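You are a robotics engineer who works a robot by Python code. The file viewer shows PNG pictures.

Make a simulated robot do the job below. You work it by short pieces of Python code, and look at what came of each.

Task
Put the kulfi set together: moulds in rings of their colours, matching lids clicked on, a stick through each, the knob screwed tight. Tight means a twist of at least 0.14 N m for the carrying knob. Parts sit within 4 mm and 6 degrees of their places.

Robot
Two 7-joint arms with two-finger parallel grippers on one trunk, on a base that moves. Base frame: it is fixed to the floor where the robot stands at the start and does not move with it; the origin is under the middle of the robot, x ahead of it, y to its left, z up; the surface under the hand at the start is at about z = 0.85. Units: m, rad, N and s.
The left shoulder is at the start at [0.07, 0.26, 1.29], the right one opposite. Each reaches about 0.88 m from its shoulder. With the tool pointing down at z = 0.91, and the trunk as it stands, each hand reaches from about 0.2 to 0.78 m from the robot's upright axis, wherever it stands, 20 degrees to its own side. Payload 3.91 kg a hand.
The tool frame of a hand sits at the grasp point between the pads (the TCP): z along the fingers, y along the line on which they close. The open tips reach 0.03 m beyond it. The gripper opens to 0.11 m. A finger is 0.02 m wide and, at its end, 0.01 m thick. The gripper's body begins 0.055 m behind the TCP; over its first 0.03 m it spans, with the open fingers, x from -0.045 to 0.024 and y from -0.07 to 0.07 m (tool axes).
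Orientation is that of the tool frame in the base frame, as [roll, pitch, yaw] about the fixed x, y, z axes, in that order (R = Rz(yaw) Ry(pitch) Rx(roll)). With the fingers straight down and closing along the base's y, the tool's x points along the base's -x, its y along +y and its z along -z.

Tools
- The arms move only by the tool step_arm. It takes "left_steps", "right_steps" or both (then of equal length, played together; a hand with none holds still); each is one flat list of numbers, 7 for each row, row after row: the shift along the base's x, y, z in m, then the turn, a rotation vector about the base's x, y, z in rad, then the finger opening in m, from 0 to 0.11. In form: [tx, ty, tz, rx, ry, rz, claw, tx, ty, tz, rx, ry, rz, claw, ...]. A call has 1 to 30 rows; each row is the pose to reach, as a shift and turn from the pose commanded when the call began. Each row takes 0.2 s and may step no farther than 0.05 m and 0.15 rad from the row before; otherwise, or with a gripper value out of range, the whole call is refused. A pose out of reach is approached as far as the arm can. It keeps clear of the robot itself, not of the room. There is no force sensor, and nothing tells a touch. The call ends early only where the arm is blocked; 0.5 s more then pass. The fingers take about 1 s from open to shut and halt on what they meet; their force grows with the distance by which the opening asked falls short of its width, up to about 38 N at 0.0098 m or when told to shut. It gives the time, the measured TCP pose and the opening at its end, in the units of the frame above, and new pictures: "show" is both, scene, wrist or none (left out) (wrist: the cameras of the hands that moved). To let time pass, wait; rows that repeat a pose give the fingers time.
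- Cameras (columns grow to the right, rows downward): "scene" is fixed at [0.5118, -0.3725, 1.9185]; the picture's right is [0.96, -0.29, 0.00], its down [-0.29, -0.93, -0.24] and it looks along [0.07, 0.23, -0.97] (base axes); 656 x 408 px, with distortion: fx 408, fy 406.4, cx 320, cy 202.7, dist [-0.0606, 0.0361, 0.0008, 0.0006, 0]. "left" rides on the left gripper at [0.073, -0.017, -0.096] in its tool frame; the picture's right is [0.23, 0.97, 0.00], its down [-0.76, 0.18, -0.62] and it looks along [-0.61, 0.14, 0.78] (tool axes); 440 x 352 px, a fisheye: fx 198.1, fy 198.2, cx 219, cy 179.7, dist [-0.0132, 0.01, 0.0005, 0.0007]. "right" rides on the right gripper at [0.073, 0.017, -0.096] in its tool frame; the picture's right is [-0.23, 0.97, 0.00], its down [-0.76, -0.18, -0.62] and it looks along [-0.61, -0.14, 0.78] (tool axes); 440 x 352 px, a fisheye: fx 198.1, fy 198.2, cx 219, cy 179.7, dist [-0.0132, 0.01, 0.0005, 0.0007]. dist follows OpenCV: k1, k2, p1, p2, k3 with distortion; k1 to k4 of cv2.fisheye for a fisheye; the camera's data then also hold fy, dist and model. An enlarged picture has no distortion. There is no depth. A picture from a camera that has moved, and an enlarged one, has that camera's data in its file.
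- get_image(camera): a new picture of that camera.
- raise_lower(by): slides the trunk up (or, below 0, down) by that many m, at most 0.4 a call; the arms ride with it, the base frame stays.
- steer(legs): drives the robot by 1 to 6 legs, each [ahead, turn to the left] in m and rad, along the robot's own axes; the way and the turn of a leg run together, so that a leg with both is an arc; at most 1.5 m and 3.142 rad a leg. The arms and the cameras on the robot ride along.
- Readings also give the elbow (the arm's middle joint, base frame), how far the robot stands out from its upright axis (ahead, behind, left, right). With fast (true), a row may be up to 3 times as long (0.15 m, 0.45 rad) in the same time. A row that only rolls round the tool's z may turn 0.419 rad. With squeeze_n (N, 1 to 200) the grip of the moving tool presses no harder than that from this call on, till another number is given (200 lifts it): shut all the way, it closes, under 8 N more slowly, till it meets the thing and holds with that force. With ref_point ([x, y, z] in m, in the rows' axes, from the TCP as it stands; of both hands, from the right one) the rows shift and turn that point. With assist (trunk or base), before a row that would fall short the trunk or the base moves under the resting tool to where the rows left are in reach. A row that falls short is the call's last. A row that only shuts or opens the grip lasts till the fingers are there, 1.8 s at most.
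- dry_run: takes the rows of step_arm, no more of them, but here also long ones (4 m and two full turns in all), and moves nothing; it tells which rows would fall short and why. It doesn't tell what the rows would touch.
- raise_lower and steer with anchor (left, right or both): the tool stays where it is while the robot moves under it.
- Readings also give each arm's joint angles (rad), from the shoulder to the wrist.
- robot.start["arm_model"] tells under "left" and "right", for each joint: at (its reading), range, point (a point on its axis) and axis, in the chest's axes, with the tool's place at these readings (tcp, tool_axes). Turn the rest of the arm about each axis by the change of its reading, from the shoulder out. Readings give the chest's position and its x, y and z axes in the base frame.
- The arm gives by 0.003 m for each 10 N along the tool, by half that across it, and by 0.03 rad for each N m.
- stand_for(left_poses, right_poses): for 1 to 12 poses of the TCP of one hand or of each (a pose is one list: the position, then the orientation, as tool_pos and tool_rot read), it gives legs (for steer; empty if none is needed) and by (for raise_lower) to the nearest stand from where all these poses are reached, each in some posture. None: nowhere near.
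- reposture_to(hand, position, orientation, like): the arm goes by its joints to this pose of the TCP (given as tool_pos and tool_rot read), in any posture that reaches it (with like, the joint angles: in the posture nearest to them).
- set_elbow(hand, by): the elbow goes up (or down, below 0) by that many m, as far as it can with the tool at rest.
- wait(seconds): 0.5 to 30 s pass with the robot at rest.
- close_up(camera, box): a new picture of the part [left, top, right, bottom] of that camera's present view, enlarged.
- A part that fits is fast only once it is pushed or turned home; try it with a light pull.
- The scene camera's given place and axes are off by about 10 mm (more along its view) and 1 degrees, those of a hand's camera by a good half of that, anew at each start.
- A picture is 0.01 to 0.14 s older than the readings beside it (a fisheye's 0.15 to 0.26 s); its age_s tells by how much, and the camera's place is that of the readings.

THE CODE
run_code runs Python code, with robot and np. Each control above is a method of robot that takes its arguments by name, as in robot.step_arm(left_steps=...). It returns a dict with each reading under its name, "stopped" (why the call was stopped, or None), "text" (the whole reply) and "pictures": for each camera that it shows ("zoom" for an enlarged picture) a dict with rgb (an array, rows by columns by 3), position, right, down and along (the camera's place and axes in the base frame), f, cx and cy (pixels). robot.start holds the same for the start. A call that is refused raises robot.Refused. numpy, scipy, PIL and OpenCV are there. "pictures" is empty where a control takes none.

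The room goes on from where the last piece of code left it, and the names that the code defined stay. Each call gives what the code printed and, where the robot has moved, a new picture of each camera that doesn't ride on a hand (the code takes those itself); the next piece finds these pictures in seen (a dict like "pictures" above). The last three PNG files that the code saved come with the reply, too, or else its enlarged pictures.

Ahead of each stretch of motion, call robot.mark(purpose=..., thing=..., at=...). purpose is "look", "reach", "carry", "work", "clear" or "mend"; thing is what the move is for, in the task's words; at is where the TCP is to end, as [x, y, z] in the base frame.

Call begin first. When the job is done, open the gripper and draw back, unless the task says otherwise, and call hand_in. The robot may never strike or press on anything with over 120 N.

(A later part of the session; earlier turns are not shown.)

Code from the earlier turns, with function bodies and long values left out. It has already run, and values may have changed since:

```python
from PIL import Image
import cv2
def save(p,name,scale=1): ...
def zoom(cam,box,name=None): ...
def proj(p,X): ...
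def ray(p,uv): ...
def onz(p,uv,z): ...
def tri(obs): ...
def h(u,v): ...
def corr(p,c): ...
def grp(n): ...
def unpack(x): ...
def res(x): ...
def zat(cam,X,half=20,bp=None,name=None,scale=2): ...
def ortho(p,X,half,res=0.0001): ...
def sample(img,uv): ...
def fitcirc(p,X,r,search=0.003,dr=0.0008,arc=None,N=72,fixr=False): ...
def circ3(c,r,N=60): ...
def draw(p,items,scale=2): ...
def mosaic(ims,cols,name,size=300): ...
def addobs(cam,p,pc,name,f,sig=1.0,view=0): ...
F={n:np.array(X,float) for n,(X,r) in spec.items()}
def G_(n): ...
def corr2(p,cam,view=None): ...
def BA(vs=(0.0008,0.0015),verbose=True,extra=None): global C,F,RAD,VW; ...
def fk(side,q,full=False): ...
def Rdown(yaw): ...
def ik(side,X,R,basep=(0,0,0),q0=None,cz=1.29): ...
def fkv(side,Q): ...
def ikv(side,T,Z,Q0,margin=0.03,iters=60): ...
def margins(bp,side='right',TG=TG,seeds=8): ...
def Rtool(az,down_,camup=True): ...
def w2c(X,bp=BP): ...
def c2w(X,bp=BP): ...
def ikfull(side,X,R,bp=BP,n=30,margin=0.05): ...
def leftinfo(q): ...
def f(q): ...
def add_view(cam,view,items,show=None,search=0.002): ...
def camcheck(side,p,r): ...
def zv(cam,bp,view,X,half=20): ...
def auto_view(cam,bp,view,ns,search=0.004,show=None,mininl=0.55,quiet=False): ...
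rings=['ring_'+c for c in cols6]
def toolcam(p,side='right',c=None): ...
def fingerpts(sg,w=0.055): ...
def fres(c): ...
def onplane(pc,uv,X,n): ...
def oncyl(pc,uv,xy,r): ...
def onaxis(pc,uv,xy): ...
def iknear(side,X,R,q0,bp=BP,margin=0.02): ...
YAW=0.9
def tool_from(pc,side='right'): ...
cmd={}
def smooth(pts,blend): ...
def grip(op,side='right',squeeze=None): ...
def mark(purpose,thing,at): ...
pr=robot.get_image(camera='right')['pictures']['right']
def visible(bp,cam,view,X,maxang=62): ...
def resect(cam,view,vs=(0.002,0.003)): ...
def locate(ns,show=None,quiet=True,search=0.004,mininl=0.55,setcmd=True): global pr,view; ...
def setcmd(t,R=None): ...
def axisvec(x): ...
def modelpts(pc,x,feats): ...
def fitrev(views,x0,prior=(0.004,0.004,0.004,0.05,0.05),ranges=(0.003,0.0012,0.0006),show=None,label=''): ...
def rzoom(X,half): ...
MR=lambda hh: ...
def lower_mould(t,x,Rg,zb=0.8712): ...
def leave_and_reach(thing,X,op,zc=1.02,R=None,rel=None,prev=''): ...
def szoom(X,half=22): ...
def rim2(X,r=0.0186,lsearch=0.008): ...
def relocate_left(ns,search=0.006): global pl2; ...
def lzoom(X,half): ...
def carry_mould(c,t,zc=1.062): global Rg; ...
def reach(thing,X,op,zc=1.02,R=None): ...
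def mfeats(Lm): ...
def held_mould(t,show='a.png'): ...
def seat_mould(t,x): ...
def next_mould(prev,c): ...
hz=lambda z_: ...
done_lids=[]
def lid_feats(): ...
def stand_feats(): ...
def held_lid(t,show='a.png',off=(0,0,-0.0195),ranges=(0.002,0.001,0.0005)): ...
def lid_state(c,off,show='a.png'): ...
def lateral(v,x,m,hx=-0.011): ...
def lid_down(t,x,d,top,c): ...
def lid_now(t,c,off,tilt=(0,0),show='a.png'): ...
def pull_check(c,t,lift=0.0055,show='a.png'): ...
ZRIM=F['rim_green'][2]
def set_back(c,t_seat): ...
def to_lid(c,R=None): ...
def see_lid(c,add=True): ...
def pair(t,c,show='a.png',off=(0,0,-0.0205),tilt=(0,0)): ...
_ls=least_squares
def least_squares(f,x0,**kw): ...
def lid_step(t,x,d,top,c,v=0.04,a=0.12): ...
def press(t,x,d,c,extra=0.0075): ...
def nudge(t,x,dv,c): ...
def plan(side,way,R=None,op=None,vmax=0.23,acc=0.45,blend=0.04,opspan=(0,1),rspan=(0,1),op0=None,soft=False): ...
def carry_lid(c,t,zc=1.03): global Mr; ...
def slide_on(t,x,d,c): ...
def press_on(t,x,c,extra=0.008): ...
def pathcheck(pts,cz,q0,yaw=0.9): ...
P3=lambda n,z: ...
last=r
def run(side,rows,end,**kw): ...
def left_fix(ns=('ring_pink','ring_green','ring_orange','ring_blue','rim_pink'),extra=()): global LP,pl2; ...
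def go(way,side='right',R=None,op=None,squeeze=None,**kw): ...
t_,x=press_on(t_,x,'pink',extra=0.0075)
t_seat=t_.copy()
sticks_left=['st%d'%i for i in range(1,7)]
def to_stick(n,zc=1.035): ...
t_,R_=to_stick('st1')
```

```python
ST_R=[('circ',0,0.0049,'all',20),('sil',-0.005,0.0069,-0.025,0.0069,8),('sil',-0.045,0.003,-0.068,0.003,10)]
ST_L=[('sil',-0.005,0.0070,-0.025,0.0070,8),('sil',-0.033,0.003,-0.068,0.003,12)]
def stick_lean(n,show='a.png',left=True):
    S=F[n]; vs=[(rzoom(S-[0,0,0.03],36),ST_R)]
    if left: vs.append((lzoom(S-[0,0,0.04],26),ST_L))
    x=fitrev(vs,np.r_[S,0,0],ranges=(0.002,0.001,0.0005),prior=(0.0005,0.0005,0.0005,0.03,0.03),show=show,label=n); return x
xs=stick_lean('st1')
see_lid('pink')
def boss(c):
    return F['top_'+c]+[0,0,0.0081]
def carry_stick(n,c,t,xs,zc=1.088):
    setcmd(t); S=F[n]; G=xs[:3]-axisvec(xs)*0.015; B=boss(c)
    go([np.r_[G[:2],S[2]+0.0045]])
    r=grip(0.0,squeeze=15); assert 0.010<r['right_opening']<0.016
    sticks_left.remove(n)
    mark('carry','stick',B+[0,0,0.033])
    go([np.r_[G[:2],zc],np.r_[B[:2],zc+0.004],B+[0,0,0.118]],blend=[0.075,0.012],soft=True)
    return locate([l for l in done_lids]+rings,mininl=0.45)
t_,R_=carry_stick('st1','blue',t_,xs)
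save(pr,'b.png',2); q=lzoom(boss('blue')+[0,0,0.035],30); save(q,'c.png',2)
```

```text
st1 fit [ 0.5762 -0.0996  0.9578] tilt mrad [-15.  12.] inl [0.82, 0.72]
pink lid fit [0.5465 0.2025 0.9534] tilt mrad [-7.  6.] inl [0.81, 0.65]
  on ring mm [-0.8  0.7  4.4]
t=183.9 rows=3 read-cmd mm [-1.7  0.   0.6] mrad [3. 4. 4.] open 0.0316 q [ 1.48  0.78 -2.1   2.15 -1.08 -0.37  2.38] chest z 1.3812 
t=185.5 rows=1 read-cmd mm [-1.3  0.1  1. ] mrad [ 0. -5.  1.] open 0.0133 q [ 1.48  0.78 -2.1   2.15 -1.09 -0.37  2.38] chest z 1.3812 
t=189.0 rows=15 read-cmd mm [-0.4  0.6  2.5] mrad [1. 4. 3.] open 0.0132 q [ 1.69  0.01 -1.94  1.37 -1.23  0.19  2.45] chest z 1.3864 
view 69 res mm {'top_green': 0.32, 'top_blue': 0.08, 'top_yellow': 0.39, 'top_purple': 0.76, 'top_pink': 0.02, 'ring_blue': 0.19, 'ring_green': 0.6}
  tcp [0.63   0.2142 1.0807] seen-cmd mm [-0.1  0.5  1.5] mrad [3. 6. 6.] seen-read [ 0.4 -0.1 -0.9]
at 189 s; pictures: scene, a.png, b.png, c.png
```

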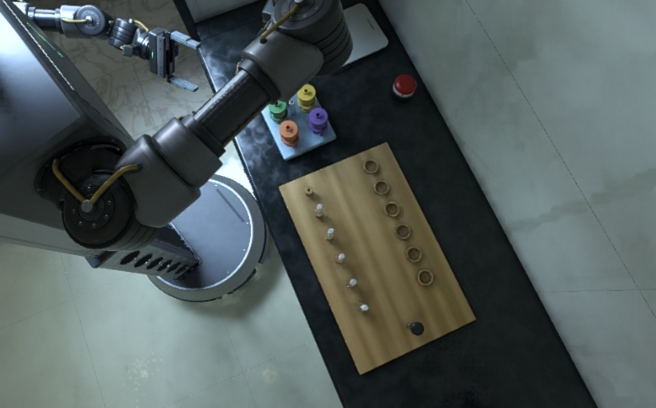

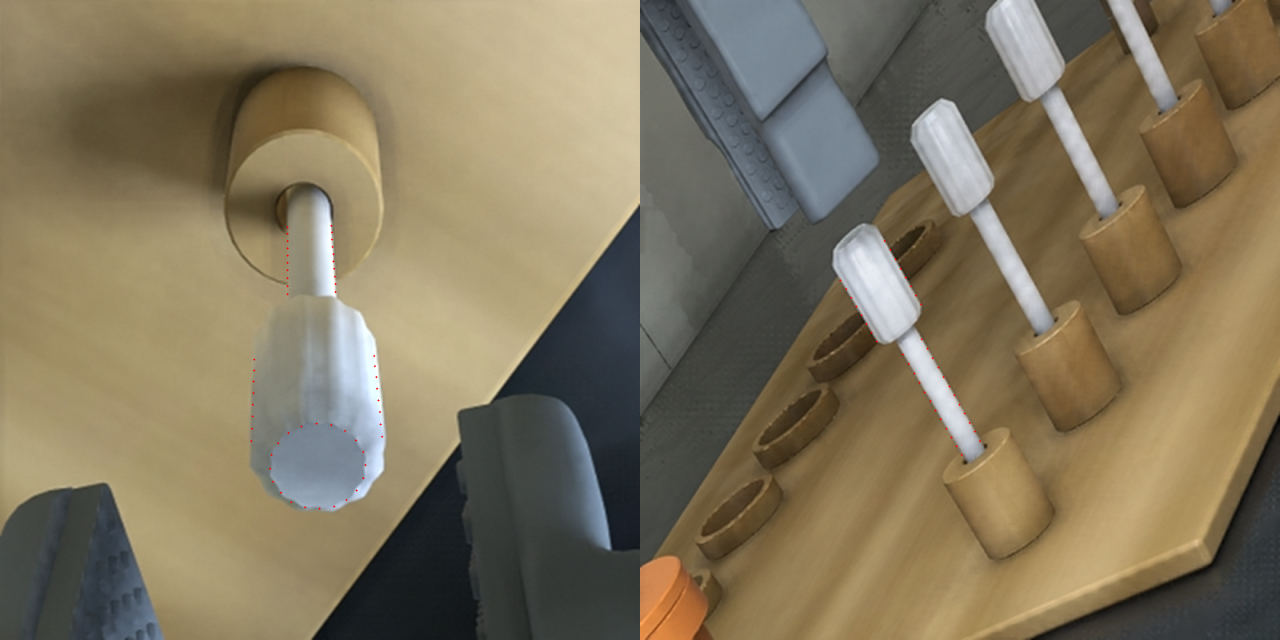

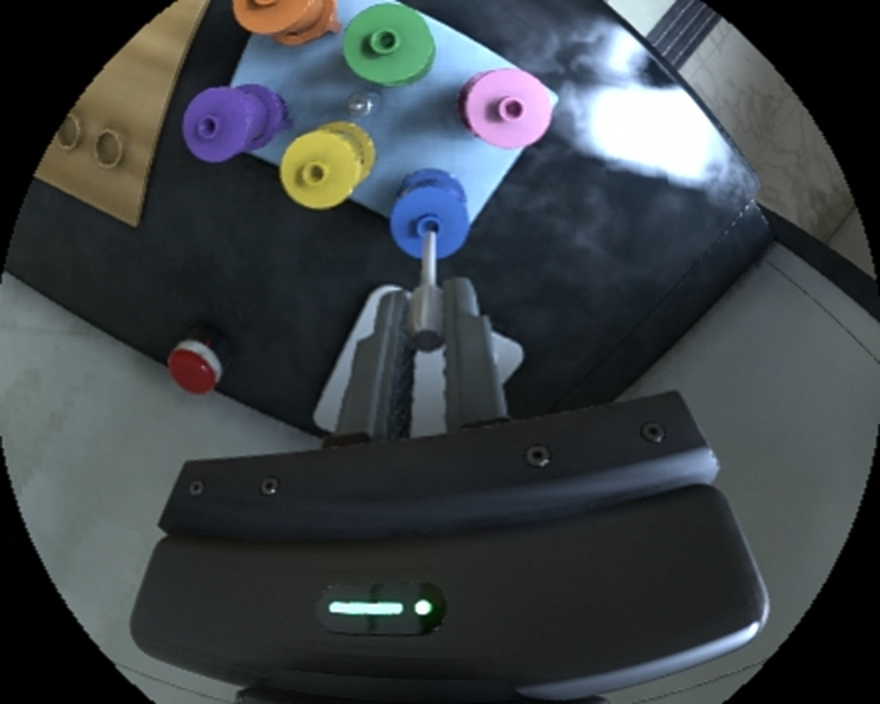

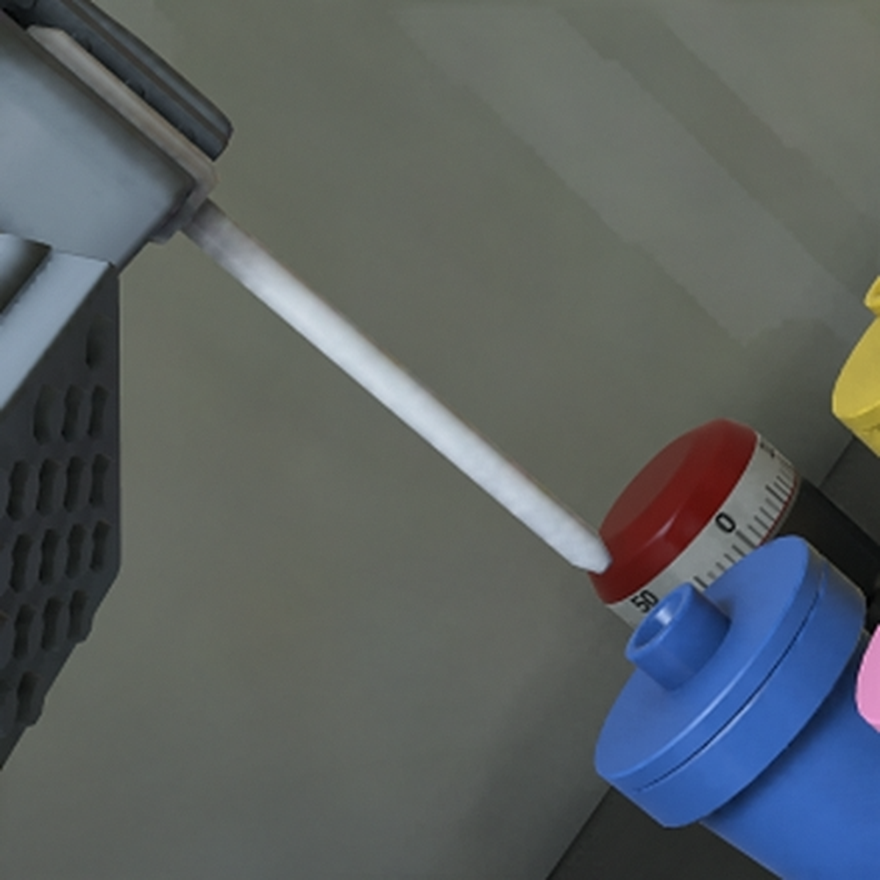

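```python
SL=0.1005
def held_stick(t,c,show='a.png'):
    X=t-[0,0,0.0050]; T=F['top_'+c]
    vr=rzoom(0.5*(X+T)-[0,0,0.0],42); vl=lzoom(boss(c)+[0,0,0.035],30)
    sr_=[('circ',0,0.0049,'all',16),('sil',-0.046,0.003,-0.092,0.003,22)]; sl_=[('sil',-0.036,0.003,-0.092,0.003,24)]
    xr=fitrev([(vr,sr_)],np.r_[X,0,0],ranges=(0.003,0.0015,0.0006),prior=(0.002,0.002,0.001,0.02,0.02),label=' stick R')
    xl=fitrev([(vl,sl_)],xr,ranges=(0.004,0.002,0.0006),prior=(0.002,0.002,0.0002,0.03,0.03),label=' stick L')
    a_,b_=lid_feats(); b_=[(f[0],f[1],f[2]+0.0002,*f[3:]) if f[0]=='circ' else f for f in b_]+[('circ',0.0081,0.0074,'all',16)]
    lr_=fitrev([(vr,a_[:2])],np.r_[T,0,0],ranges=(0.0015,0.001,0.0005),prior=(0.001,0.001,0.0005,0.003,0.003),label=' lid R')
    ll_=fitrev([(vl,b_)],np.r_[T,0,0],ranges=(0.002,0.001,0.0005),prior=(0.0007,0.0007,0.001,0.003,0.003),label=' lid L')
    A=[];b=[];bt=[]
    for v,x,l in ((vr,xr,lr_),(vl,xl,ll_)):
        m=l.copy(); m[:3]+=axisvec(l)*0.0081
        d,w=lateral(v,x,m,-SL); d2,_=lateral(v,x,m,-0.03); A.append(w); b.append(d); bt.append((d2-d)/(SL-0.03))
    d=np.linalg.solve(A,b); tilt=np.linalg.solve(A,bt)
    mosaic([draw(v,[(modelpts(v,x,f1)[0],(255,0,0)),(modelpts(v,l,f2)[0],(255,255,0))],2) for v,x,f1,l,f2 in ((vr,xr,sr_,lr_,a_[:2]),(vl,xl,sl_,ll_,b_))],2,show,700)
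    print('tip offset mm',(d*1000).round(1),'lean mrad',(tilt*1000).round(0),'top-tcp',xr[:3]-t,'tip above boss',round((xr[2]-SL-boss(c)[2])*1000,1))
    return d,tilt,xr
d,tilt,xr=held_stick(t_,'blue')
```

```text
stick R fit [0.6296 0.2131 1.0752] tilt mrad [13.  9.] inl [0.9]
 stick L fit [0.6308 0.212  1.0752] tilt mrad [-844.  214.] inl [0.9]
 lid R fit [0.6298 0.2134 0.9539] tilt mrad [-0. -2.] inl [0.77]
 lid L fit [0.6316 0.2126 0.9531] tilt mrad [ 9. -4.] inl [0.8]
tip offset mm [-0.7 -0.5] lean mrad [ 0. -1.] top-tcp [-0.0004 -0.0011 -0.0055] tip above boss 13.5
at 189 s; pictures: a.png
```

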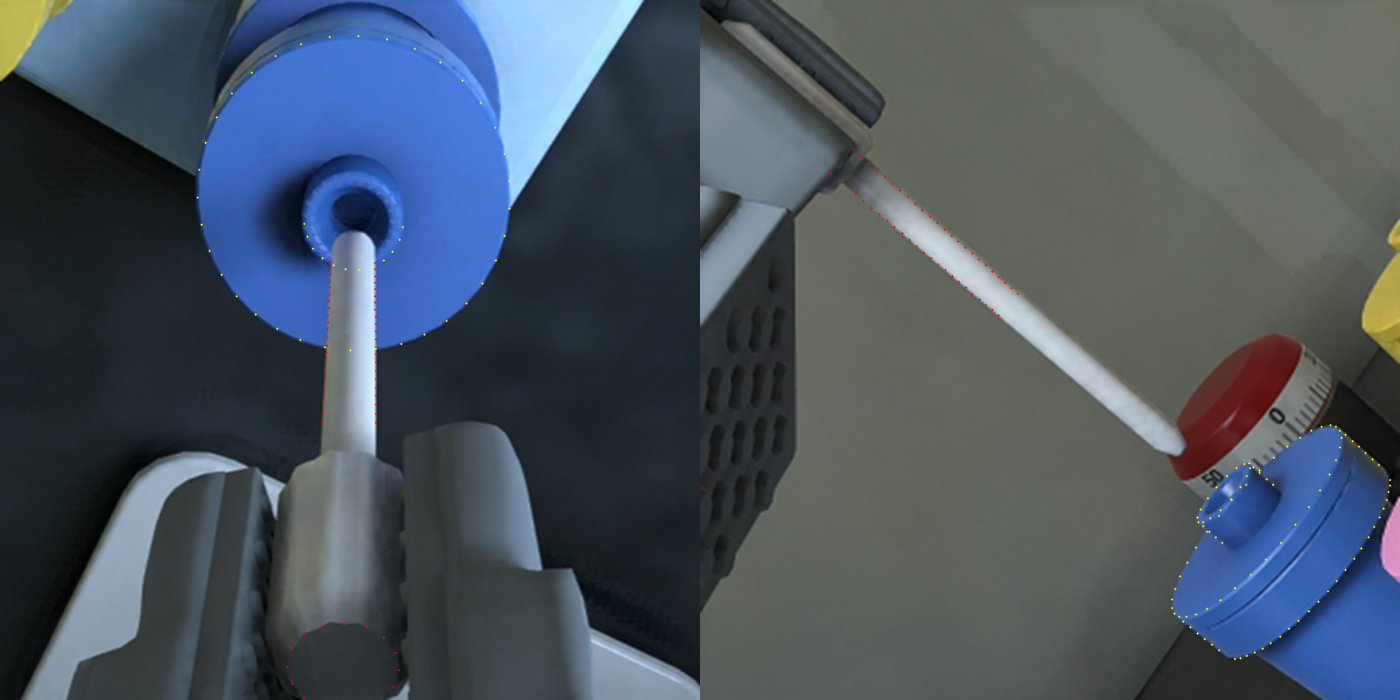

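```python
def fitrev(views,x0,prior=(0.004,0.004,0.004,0.05,0.05),ranges=(0.003,0.0012,0.0006),show=None,label=''):
    x=np.array(x0,float); x0=x.copy()
    imgs=[cv2.GaussianBlur(np.sqrt(pc['rgb'].astype(np.float32)),(0,0),0.8) for pc,_ in views]
    for it,rg in enumerate(ranges):
        E=[]
        for (pc,feats),img in zip(views,imgs):
            P_,T_=modelpts(pc,x,feats); uv=proj(pc,P_); t=proj(pc,P_+T_*1e-4)-uv; t/=np.linalg.norm(t,axis=1,keepdims=True); n=np.c_[-t[:,1],t[:,0]]
            pix=np.linalg.norm(P_-pc['position'],axis=1).mean()/pc['f']; k=max(rg/pix,2.0); s=np.linspace(-k,k,int(k*8)+1)
            q=uv[:,None]+s[None,:,None]*n[:,None]; G=0
            for tt in (-1.5,0,1.5): G=G+sample(img,q+0.7*n[:,None]+tt*t[:,None])-sample(img,q-0.7*n[:,None]+tt*t[:,None])
            G=np.linalg.norm(G,axis=-1); j=(G*(1-0.35*(s/k)**2)).argmax(1); j2=np.clip(j[:,None]+np.arange(-3,4),0,len(s)-1); j=j2[np.arange(len(j)),np.take_along_axis(G,j2,1).argmax(1)]
            H,W=img.shape[:2]; ok=(j>0)&(j<len(s)-1)&(uv[:,0]>2)&(uv[:,0]<W-3)&(uv[:,1]>2)&(uv[:,1]<H-3)&(G.max(1)>0.5)
            E.append((uv+s[j][:,None]*n,n,ok,pix))
        sc_=max(0.00015,rg/5)
        def data(x): return np.concatenate([(((proj(pc,modelpts(pc,x,feats)[0])-e)*n).sum(1)*pix/sc_)[ok] for (pc,feats),(e,n,ok,pix) in zip(views,E)])
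        def f(x):
            r=data(x); return np.r_[np.sign(r)*np.sqrt(np.log1p(r*r)),(x-x0)/prior]
        x=_ls(f,x,x_scale=[1e-3]*3+[1e-2]*2).x
    r=data(x); inl=[];i=0
    for e,n,ok,pix in E: inl.append(round(float((np.abs(r[i:i+ok.sum()])*sc_<0.0003).sum()/len(ok)),2)); i+=ok.sum()
    print(label,'fit',x[:3],'tilt mrad',(x[3:]*1000).round(0),'inl',inl)
    if show: mosaic([draw(pc,[(modelpts(pc,x,feats)[0],(255,0,0))],2) for pc,feats in views],len(views),show,640)
    return x
d,tilt,xr=held_stick(t_,'blue')
```

```text
stick R fit [0.6295 0.213  1.0754] tilt mrad [11.  7.] inl [0.88]
 stick L fit [0.6323 0.2127 1.0754] tilt mrad [-27.  21.] inl [0.46]
 lid R fit [0.6299 0.2135 0.9535] tilt mrad [-1. -1.] inl [0.79]
 lid L fit [0.6306 0.2129 0.9532] tilt mrad [-2.  2.] inl [0.71]
tip offset mm [-1.2 -0.9] lean mrad [15. 10.] top-tcp [-0.0005 -0.0012 -0.0053] tip above boss 13.7
at 189 s; pictures: a.png
```

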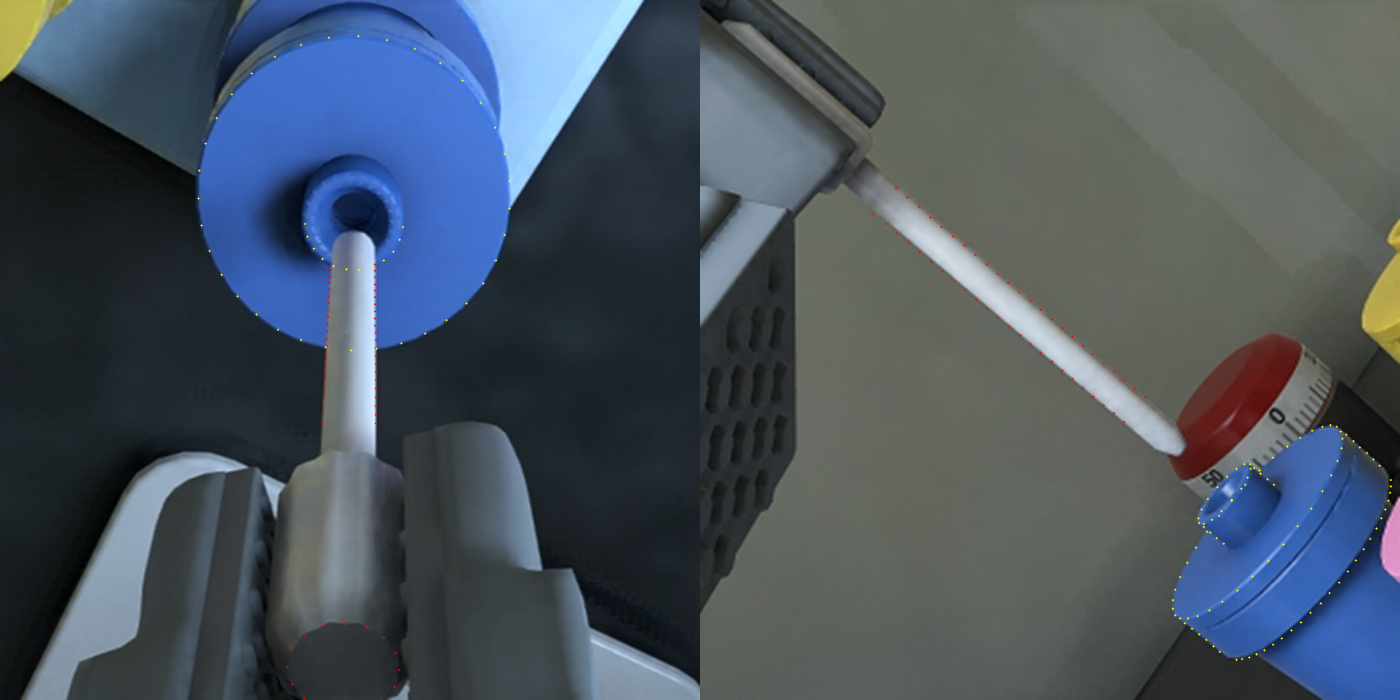

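```python
def stick_in(t,d,tilt,xr,c,extra=0.003,check=False):
    setcmd(t); B=boss(c); gap=xr[2]-SL-B[2]; tot=xr[2]-(B[2]+0.0284)
    top=d+tilt*0.072
    w1=t+np.r_[-d,-max(gap-0.004,0.003)]; w2=t+np.r_[-top*0.5-d*0.5,-gap-0.036]; w3=t+np.r_[-top,-tot-extra]
    mark('work','stick',w3)
    if check:
        go([w1,t+np.r_[-d,-gap-0.014]],blend=0.003,vmax=0.06,acc=0.15)
        save(lzoom(B+[0,0,0.02],22),'c.png',1.5)
        assert last['right_tool_pos'][2]-cmd['right'][0][2]<0.005
        go([w2,w3],blend=0.003,vmax=0.07,acc=0.15,soft=True)
    else: go([w1,w2,w3],blend=0.003,vmax=0.07,acc=0.15,soft=True)
    t2,R=locate([l for l in done_lids]+rings,mininl=0.45)
    print('went down',round((t[2]-t2[2])*1000,1),'of',round(tot*1000,1)); return t2
t_=stick_in(t_,np.array([-0.0008,-0.0006]),np.array([0.008,0.005]),xr,'blue',extra=0.005,check=True)
save(lzoom(boss('blue')+[0,0,0.005],14),'a.png',2); save(rzoom(boss('blue')+[0,0,0.01],40),'b.png',1.6)
```

```text
t=190.3 rows=5 read-cmd mm [-1.5  0.1  1.2] mrad [1. 4. 1.] open 0.0132 q [ 1.63  0.   -1.96  1.33 -1.2   0.16  2.43] chest z 1.3864 
t=192.2 rows=8 read-cmd mm [-0.4  0.2  5.9] mrad [ 4. -4.  2.] open 0.0132 q [ 1.54 -0.03 -2.03  1.25 -1.12  0.11  2.39] chest z 1.384 
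view 70 res mm {'top_blue': 0.63, 'top_yellow': 0.2, 'top_purple': 0.75, 'top_pink': 0.25, 'ring_pink': 0.13, 'ring_blue': 0.25, 'ring_purple': 0.29}
  tcp [0.6301 0.2147 0.9954] seen-cmd mm [-0.   0.2  5.6] mrad [10.  5.  3.] seen-read [ 0.3 -0.  -0.3]
went down 85.2 of 85.8
at 192 s; pictures: scene, c.png, a.png, b.png
```

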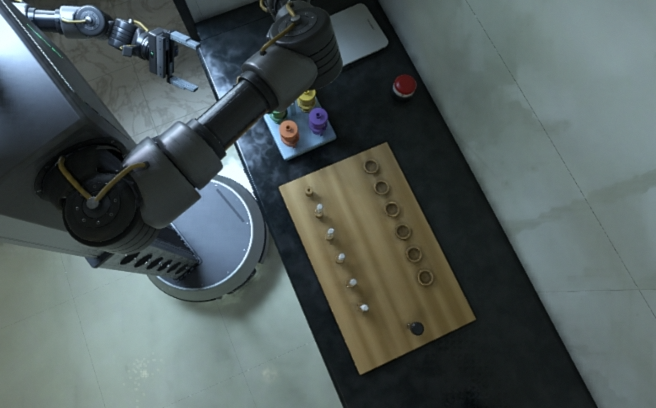

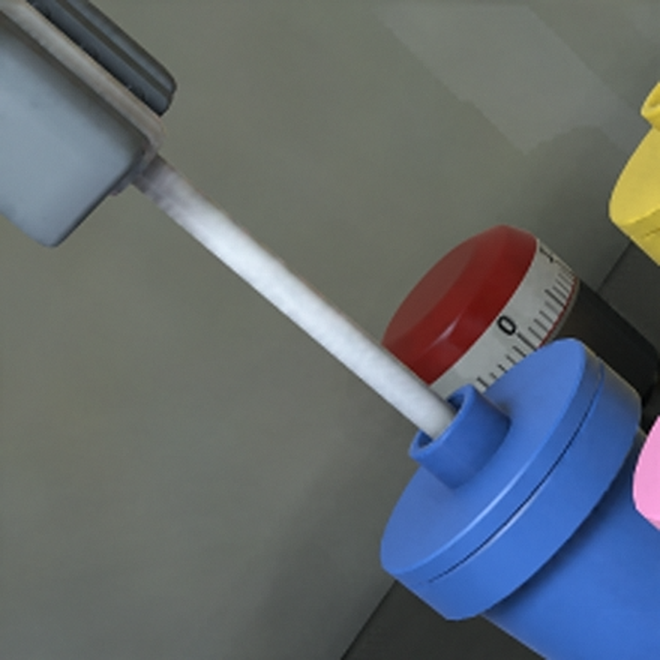

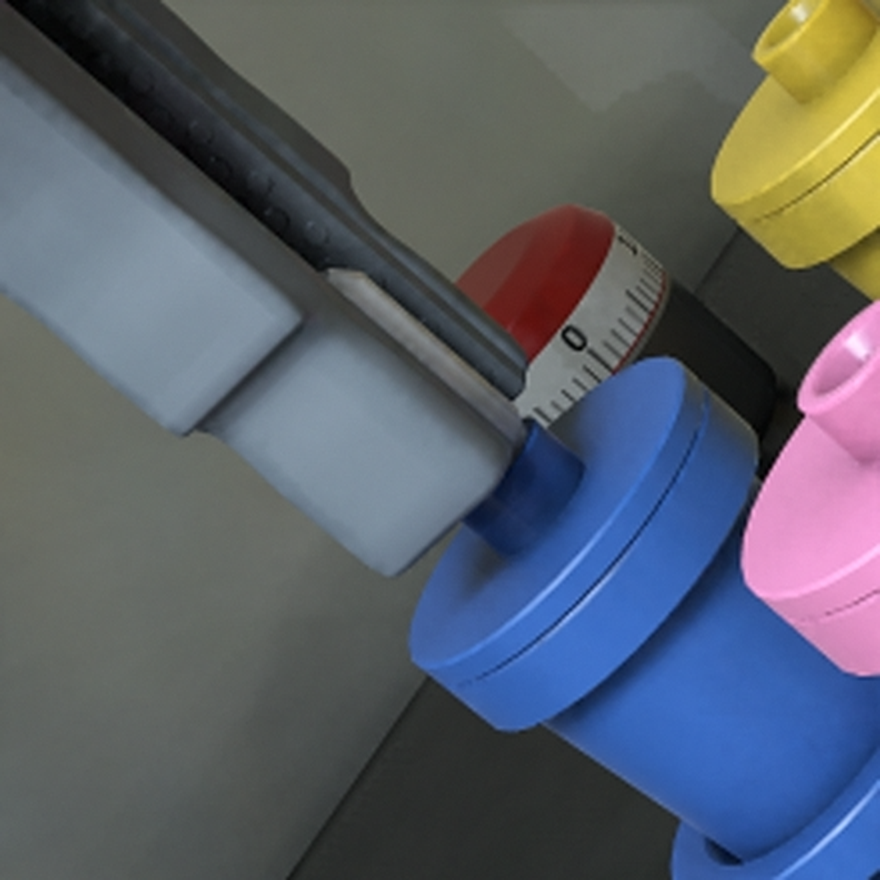

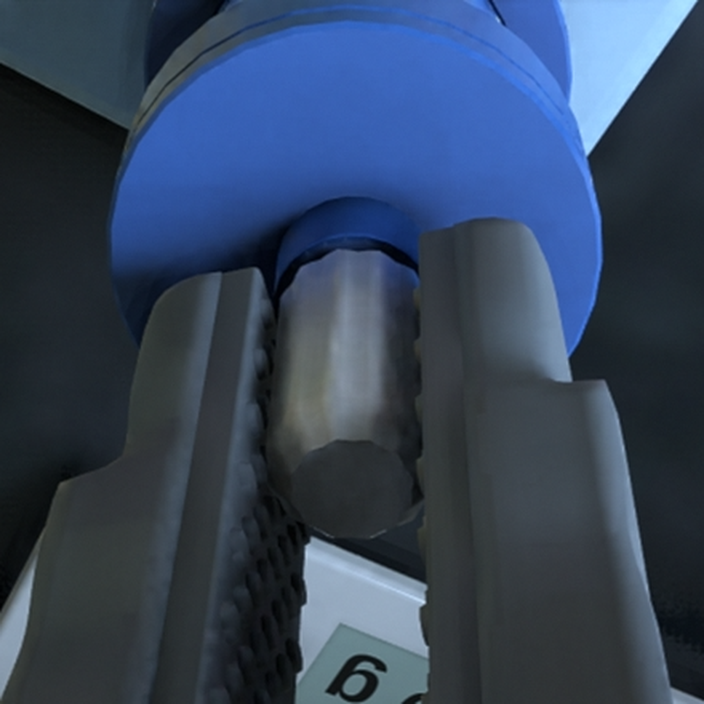

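```python
t_seat=t_.copy()
l0=lzoom(boss('blue')-[0,0,0.03],26); r0=zoom('right',[175,105,260,190])
p=cmd['right'][0].copy(); tgt=np.r_[p[:2],t_[2]+0.006]; mark('work','stick',tgt); go([tgt],vmax=0.04,acc=0.1)
l1=lzoom(boss('blue')-[0,0,0.03],26); r1=zoom('right',[175,105,260,190])
Image.fromarray(np.vstack([np.hstack([cv2.resize(q['rgb'],(620,620),interpolation=cv2.INTER_CUBIC) for q in pr_]) for pr_ in ((r0,r1),(l0,l1))])).save('a.png')
t_,R_=locate([l for l in done_lids if l!='top_blue']+rings,mininl=0.45); print(t_-t_seat)
```

```text
t=193.4 rows=4 read-cmd mm [-1.4  1.5  1.9] mrad [2. 3. 2.] open 0.0132 q [ 1.55 -0.02 -2.02  1.26 -1.13  0.12  2.4 ] chest z 1.3833 
view 71 res mm {'top_yellow': 0.23, 'top_purple': 0.65, 'top_pink': 0.05, 'ring_blue': 0.24, 'ring_green': 0.26}
  tcp [0.6291 0.2149 1.0015] seen-cmd mm [-1.1  0.4  0.1] mrad [9. 8. 6.] seen-read [ 0.3 -1.1 -1.8]
[-0.0011  0.0002  0.0061]
at 193 s; pictures: scene, a.png
```

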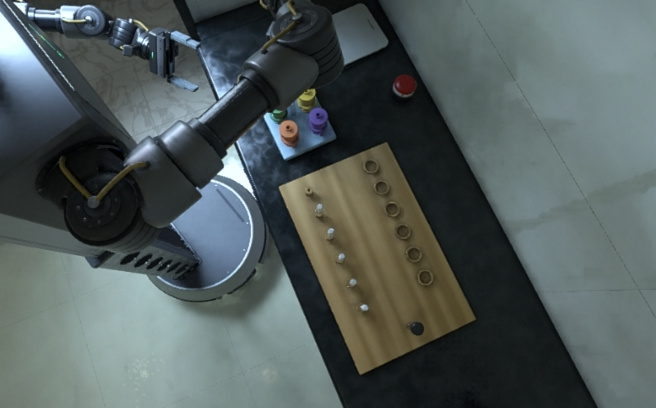

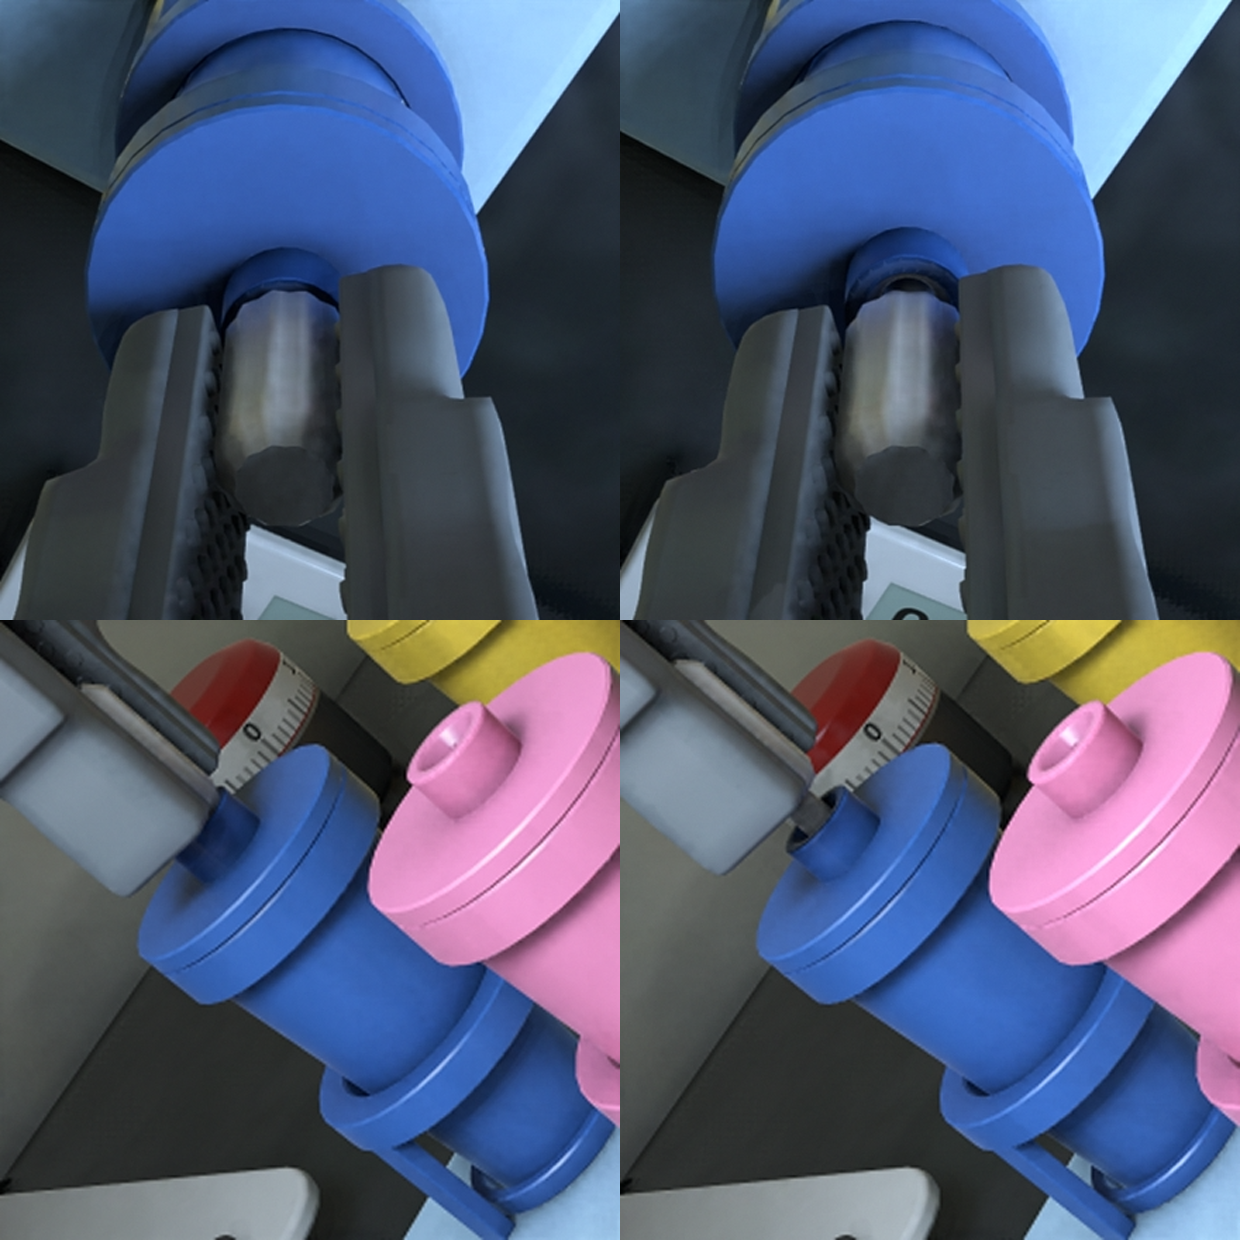

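```python
p=cmd['right'][0].copy(); tgt=p+[0,0,t_seat[2]-t_[2]-0.003]; mark('work','stick',t_seat); go([tgt],vmax=0.04,acc=0.1)
def let_go_stick():
    mark('clear','stick',cmd['right'][0]); grip(0.032)
ST_L=[('sil',-0.005,0.0070,-0.025,0.0070,8),('sil',-0.033,0.0028,-0.068,0.0028,12)]
def held_stick(t,c,show='a.png'):
    X=t-[0,0,0.0050]; T=F['top_'+c]
    vr=rzoom(0.5*(X+T)+[0,0,0.005],46); vl=lzoom(boss(c)+[0,0,0.035],34)
    sr_=[('circ',0,0.0049,'all',16),('sil',-0.046,0.0029,-0.092,0.0029,22)]; sl_=[('sil',-0.040,0.0028,-0.092,0.0028,24)]
    xr=fitrev([(vr,sr_)],np.r_[X,0,0],ranges=(0.003,0.0015,0.0006),prior=(0.002,0.002,0.001,0.02,0.02),label=' stick R')
    xl=fitrev([(vl,sl_)],np.r_[xr[:3],0.5*xr[3:]],ranges=(0.0027,0.0015,0.0006),prior=(0.002,0.002,0.0002,0.02,0.02),label=' stick L')
    a_,b_=lid_feats(); b_=[(f[0],f[1],f[2]+0.0002,*f[3:]) if f[0]=='circ' else f for f in b_]+[('circ',0.0081,0.0074,'all',16)]
    lr_=fitrev([(vr,a_[:2])],np.r_[T,0,0],ranges=(0.0015,0.001,0.0005),prior=(0.001,0.001,0.0005,0.003,0.003),label=' lid R')
    ll_=fitrev([(vl,b_)],np.r_[T,0,0],ranges=(0.002,0.001,0.0005),prior=(0.0007,0.0007,0.001,0.003,0.003),label=' lid L')
    A=[];b=[];bt=[]
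    for v,x,l in ((vr,xr,lr_),(vl,xl,ll_)):
        m=l.copy(); m[:3]+=axisvec(l)*0.0081
        d,w=lateral(v,x,m,-SL); d2,_=lateral(v,x,m,-0.03); A.append(w); b.append(d); bt.append((d2-d)/(SL-0.03))
    d=np.linalg.solve(A,b); tilt=np.linalg.solve(A,bt)
    mosaic([draw(v,[(modelpts(v,x,f1)[0],(255,0,0)),(modelpts(v,l,f2)[0],(255,255,0))],2) for v,x,f1,l,f2 in ((vr,xr,sr_,lr_,a_[:2]),(vl,xl,sl_,ll_,b_))],2,show,700)
    print('tip offset mm',(d*1000).round(1),'lean mrad',(tilt*1000).round(0),'top-tcp',xr[:3]-t,'tip above boss',round((xr[2]-SL-boss(c)[2])*1000,1))
    return d,tilt,xr
def next_stick(n,c,zc=1.088):
    let_go_stick()
    t,R=to_stick(n,zc=1.045)
    xs=stick_lean(n,show=None)
    t,R=carry_stick(n,c,t,xs,zc=zc)
    return (t,)+held_stick(t,c)
t_,d,tilt,xr=next_stick('st2','pink')
```

```text
t=194.4 rows=3 read-cmd mm [-1.5  0.1  4.3] mrad [ 3. -1.  5.] open 0.0132 q [ 1.54 -0.02 -2.03  1.25 -1.12  0.11  2.39] chest z 1.384 
t=194.9 rows=1 read-cmd mm [-0.6  0.1 -0.3] mrad [ 1. -0.  5.] open 0.0323 q [ 1.53 -0.02 -2.03  1.25 -1.12  0.1   2.39] chest z 1.383 
t=198.0 rows=13 read-cmd mm [-3.4 -0.5  0.8] mrad [ 3. -1.  5.] open 0.0323 q [ 1.61  1.02 -2.14  2.25 -1.12 -0.31  2.23] chest z 1.3841 
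view 72 res mm {'st2': 0.05, 'st3': 0.07, 'st4': 0.02}
  tcp [ 0.5849 -0.1678  1.0063] seen-cmd mm [-1.9  0.7  0.8] mrad [4. 0. 3.] seen-read [1.5 1.2 0.1]
st2 fit [ 0.5865 -0.1687  0.96  ] tilt mrad [ 23. -16.] inl [0.96, 0.97]
t=199.2 rows=4 read-cmd mm [ 0.  -1.   1.3] mrad [ 1. -0.  5.] open 0.0323 q [ 1.52  0.99 -2.18  2.15 -1.02 -0.37  2.15] chest z 1.3831 
t=200.7 rows=1 read-cmd mm [-0.7 -0.3  0.7] mrad [7. 6. 5.] open 0.0137 q [ 1.51  0.99 -2.17  2.15 -1.01 -0.36  2.14] chest z 1.3831 
t=204.3 rows=16 read-cmd mm [-0.1 -0.7 -0.4] mrad [1. 4. 5.] open 0.0136 q [ 1.71  0.   -1.92  1.69 -1.21  0.1   2.76] chest z 1.383 
view 73 res mm {'top_green': 0.16, 'top_yellow': 0.17, 'top_orange': 0.25, 'top_purple': 0.83, 'top_pink': 0.69, 'ring_orange': 0.65, 'ring_yellow': 0.35, 'ring_pink': 1.23}
  tcp [0.5475 0.2018 1.0812] seen-cmd mm [ 0.9 -0.6  1.7] mrad [6. 5. 2.] seen-read [1.1 0.  2.1]
 stick R fit [0.5476 0.2015 1.0776] tilt mrad [28.  2.] inl [0.97]
 stick L fit [0.5517 0.2001 1.0776] tilt mrad [-18.   1.] inl [1.0]
 lid R fit [0.547  0.2027 0.9537] tilt mrad [ 0. -2.] inl [0.75]
 lid L fit [0.5469 0.2018 0.9536] tilt mrad [-5.  2.] inl [0.68]
tip offset mm [0.3 0.5] lean mrad [ 12. -10.] top-tcp [ 0.0001 -0.0003 -0.0036] tip above boss 15.5
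at 204 s; pictures: scene, c.png, a.png
```

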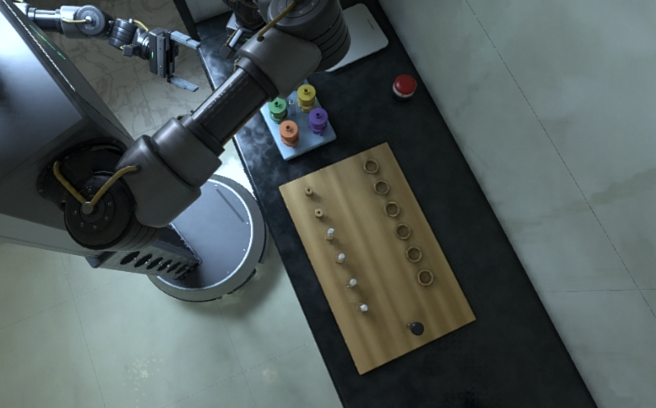

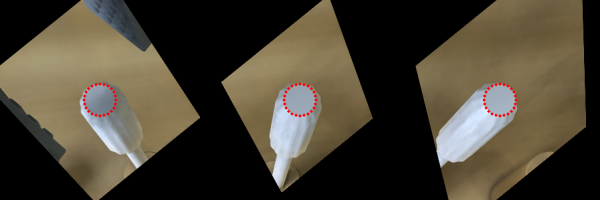

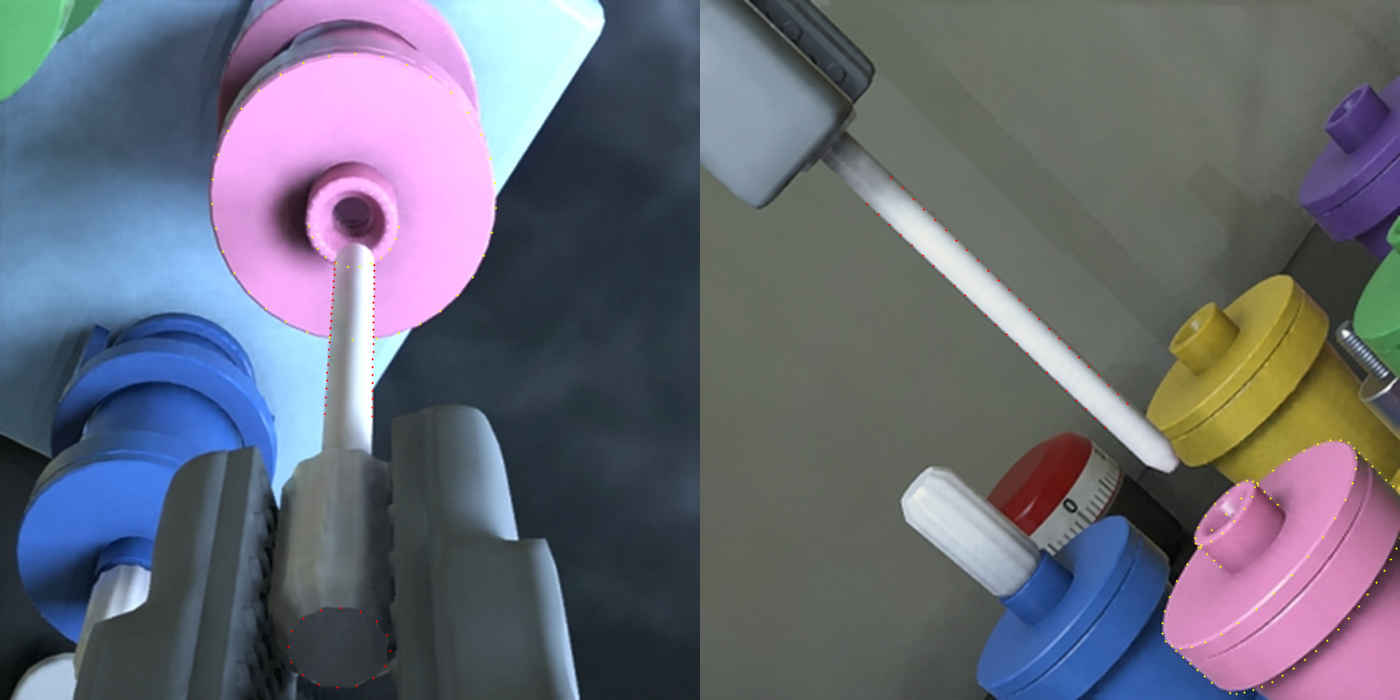

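```python
t_=stick_in(t_,d,tilt,xr,'pink',extra=0.003)
assert abs(t_[2]-(boss('pink')[2]+0.033))<0.003
t_,d,tilt,xr=next_stick('st3','yellow')
```

```text
t=206.5 rows=10 read-cmd mm [-1.6 -0.2  4.2] mrad [ 2. -1.  3.] open 0.0136 q [ 1.55 -0.03 -2.02  1.57 -1.12 -0.02  2.68] chest z 1.3831 
view 74 res mm {'top_green': 0.16, 'top_yellow': 0.42, 'top_orange': 0.23, 'top_purple': 0.7, 'top_pink': 0.16, 'ring_orange': 0.59, 'ring_yellow': 0.25, 'ring_green': 0.95}
  tcp [0.5466 0.2026 0.9943] seen-cmd mm [0.4 0.6 3.8] mrad [4. 1. 3.] seen-read [ 1.9  0.8 -0.5]
went down 86.9 of 87.6
t=207.5 rows=1 read-cmd mm [-2.   0.7 -0.7] mrad [ 2. -1.  3.] open 0.0321 q [ 1.54 -0.03 -2.03  1.56 -1.12 -0.03  2.68] chest z 1.3827 
t=210.7 rows=14 read-cmd mm [-1.4 -0.2 -1.6] mrad [ 1. -2.  3.] open 0.0321 q [ 1.64  1.22 -2.17  2.2  -1.1  -0.29  1.99] chest z 1.3841 
view 75 res mm {'st3': 0.03, 'st4': 0.03, 'st5': 0.01}
  tcp [ 0.5955 -0.2324  1.0036] seen-cmd mm [ 1.   1.6 -1.8] mrad [ 2. -2.  3.] seen-read [ 2.4  1.8 -0.2]
st3 fit [ 0.5943 -0.2341  0.96  ] tilt mrad [ 22. -16.] inl [0.86, 1.0]
t=211.7 rows=3 read-cmd mm [-0.6 -1.4 -0. ] mrad [ 2. -1.  3.] open 0.0321 q [ 1.51  1.18 -2.18  2.12 -0.99 -0.35  1.92] chest z 1.385 
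t=213.2 rows=1 read-cmd mm [-1.6  0.2 -1.1] mrad [3. 1. 3.] open 0.0133 q [ 1.51  1.18 -2.18  2.12 -0.99 -0.35  1.92] chest z 1.385 
t=216.9 rows=16 read-cmd mm [-2.9 -0.6 -1.1] mrad [3. 1. 3.] open 0.0133 q [ 1.69  0.22 -1.92  1.62 -1.25  0.1   2.47] chest z 1.3819 
view 76 res mm {'top_green': 0.05, 'top_blue': 0.76, 'top_yellow': 0.44, 'top_orange': 0.33, 'top_purple': 0.54, 'top_pink': 0.18, 'ring_yellow': 1.23, 'ring_blue': 0.15, 'ring_purple': 1.03, 'ring_green': 0.65}
  tcp [0.6411 0.1391 1.0805] seen-cmd mm [-1.3 -0.4  0.7] mrad [-1. -3.  6.] seen-read [1.6 0.1 1.8]
 stick R fit [0.642  0.1397 1.0779] tilt mrad [29. 16.] inl [0.97]
 stick L fit [0.6452 0.1378 1.0779] tilt mrad [-15.   2.] inl [0.98]
 lid R fit [0.6423 0.1399 0.9546] tilt mrad [-2. -1.] inl [0.83]
 lid L fit [0.6433 0.139  0.9535] tilt mrad [ 5. -2.] inl [0.62]
tip offset mm [-0.5  0.3] lean mrad [ 1. -5.] top-tcp [ 0.0009  0.0006 -0.0025] tip above boss 15.6
at 217 s; pictures: scene, c.png, a.png
```

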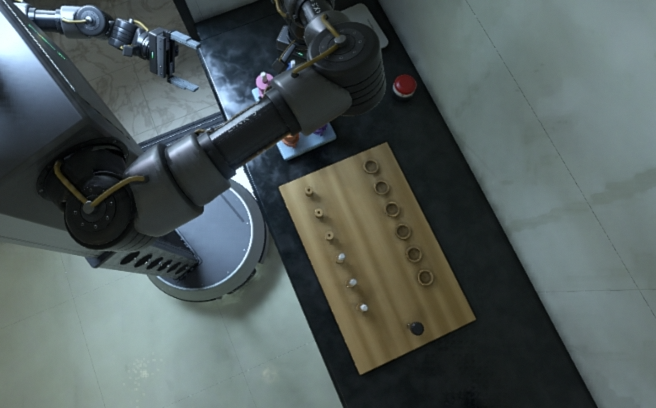

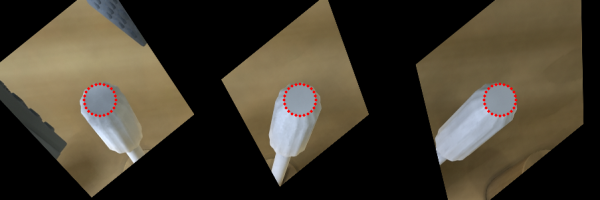

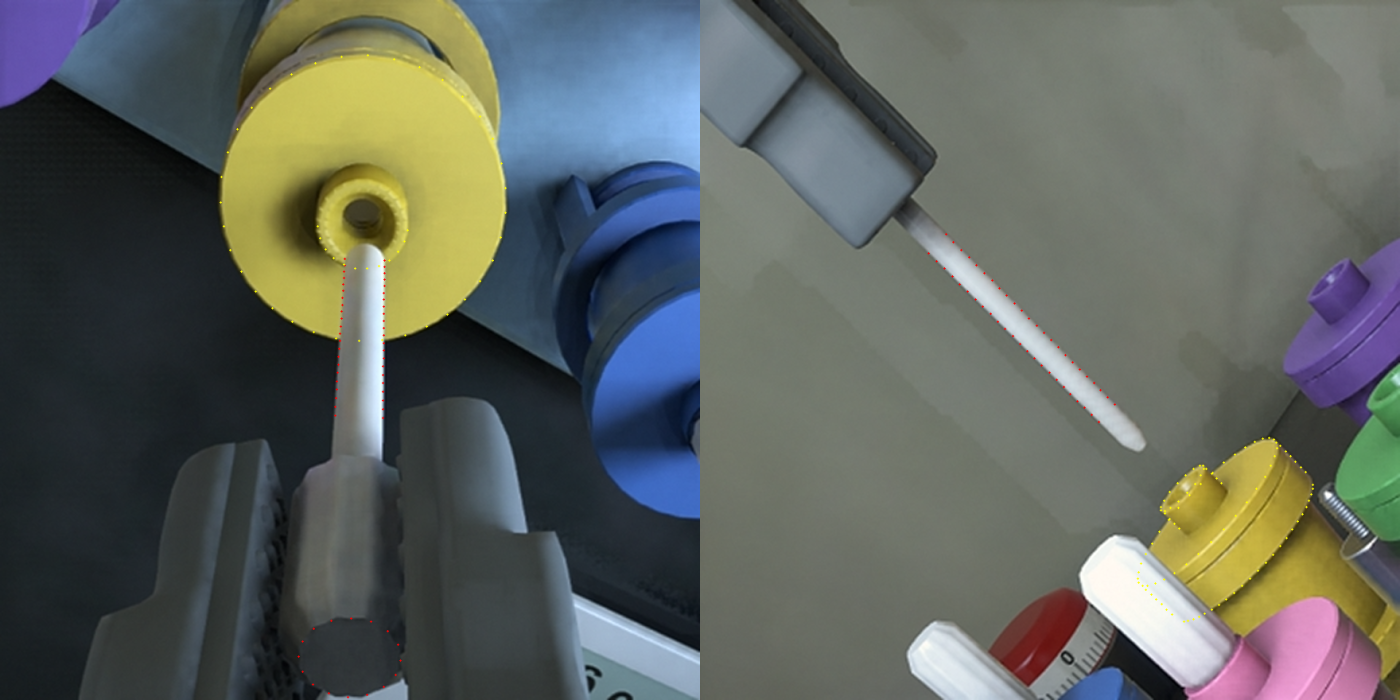

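```python
t_=stick_in(t_,d,tilt,xr,'yellow',extra=0.0025)
assert abs(t_[2]-(boss('yellow')[2]+0.032))<0.003
t_,d,tilt,xr=next_stick('st4','green')
```

```text
t=219.1 rows=10 read-cmd mm [-0.9 -0.3  4. ] mrad [ 2. -5.  1.] open 0.0133 q [ 1.55  0.19 -2.    1.5  -1.13  0.    2.4 ] chest z 1.3806 
view 77 res mm {'top_green': 0.07, 'top_blue': 0.26, 'top_yellow': 0.07, 'top_purple': 0.48, 'top_pink': 0.22, 'ring_yellow': 0.05, 'ring_blue': 0.18, 'ring_green': 0.31}
  tcp [0.6421 0.1387 0.9929] seen-cmd mm [ 0.7 -0.5  2.6] mrad [ 3. -1.  5.] seen-read [ 1.5 -0.2 -1.4]
went down 87.6 of 87.7
t=220.0 rows=1 read-cmd mm [-0.7 -1.4 -0.6] mrad [ 2. -5.  1.] open 0.0324 q [ 1.54  0.19 -2.    1.5  -1.13 -0.    2.4 ] chest z 1.379 
t=223.3 rows=14 read-cmd mm [-0.5 -0.2 -0.9] mrad [1. 4. 4.] open 0.0324 q [ 1.66  1.4  -2.15  2.11 -1.13 -0.23  1.74] chest z 1.3834 
view 78 res mm {'st4': 0.11, 'st5': 0.67, 'st6': 0.39}
  tcp [ 0.6041 -0.299   1.0029] seen-cmd mm [ 1.9  0.6 -2.5] mrad [ 8.  6. -6.] seen-read [ 2.4  0.8 -1.6]
st4 fit [ 0.6022 -0.2998  0.9598] tilt mrad [ 24. -21.] inl [0.95, 1.0]
t=224.5 rows=3 read-cmd mm [-3.2 -0.8  2.3] mrad [1. 4. 4.] open 0.0324 q [ 1.54  1.36 -2.18  2.05 -0.99 -0.28  1.68] chest z 1.3834 
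t=226.0 rows=1 read-cmd mm [-3.  -0.7  1.8] mrad [2. 6. 4.] open 0.0129 q [ 1.54  1.36 -2.18  2.04 -0.98 -0.28  1.68] chest z 1.3834 
t=229.9 rows=17 read-cmd mm [-2.9 -2.7  2.8] mrad [1. 4. 4.] open 0.0128 q [ 1.72  0.2  -1.93  1.93 -1.21  0.03  2.79] chest z 1.3847 
view 79 res mm {'top_green': 0.19, 'top_orange': 0.17, 'top_purple': 0.21, 'top_pink': 0.2, 'ring_yellow': 0.42, 'ring_pink': 0.16, 'ring_green': 1.26}
  tcp [0.5575 0.1252 1.0813] seen-cmd mm [-1.6 -1.7  1.5] mrad [3. 4. 5.] seen-read [ 1.3  1.  -1.3]
 stick R fit [0.5585 0.1262 1.077 ] tilt mrad [33. 15.] inl [0.97]
 stick L fit [0.562  0.1247 1.077 ] tilt mrad [-11.   9.] inl [1.0]
 lid R fit [0.5592 0.1272 0.9531] tilt mrad [ 1. -0.] inl [0.79]
 lid L fit [0.5606 0.1259 0.9536] tilt mrad [ 5. -5.] inl [0.67]
tip offset mm [-0.9  0. ] lean mrad [10. -4.] top-tcp [ 0.001   0.001  -0.0043] tip above boss 14.7
at 230 s; pictures: scene, c.png, a.png
```

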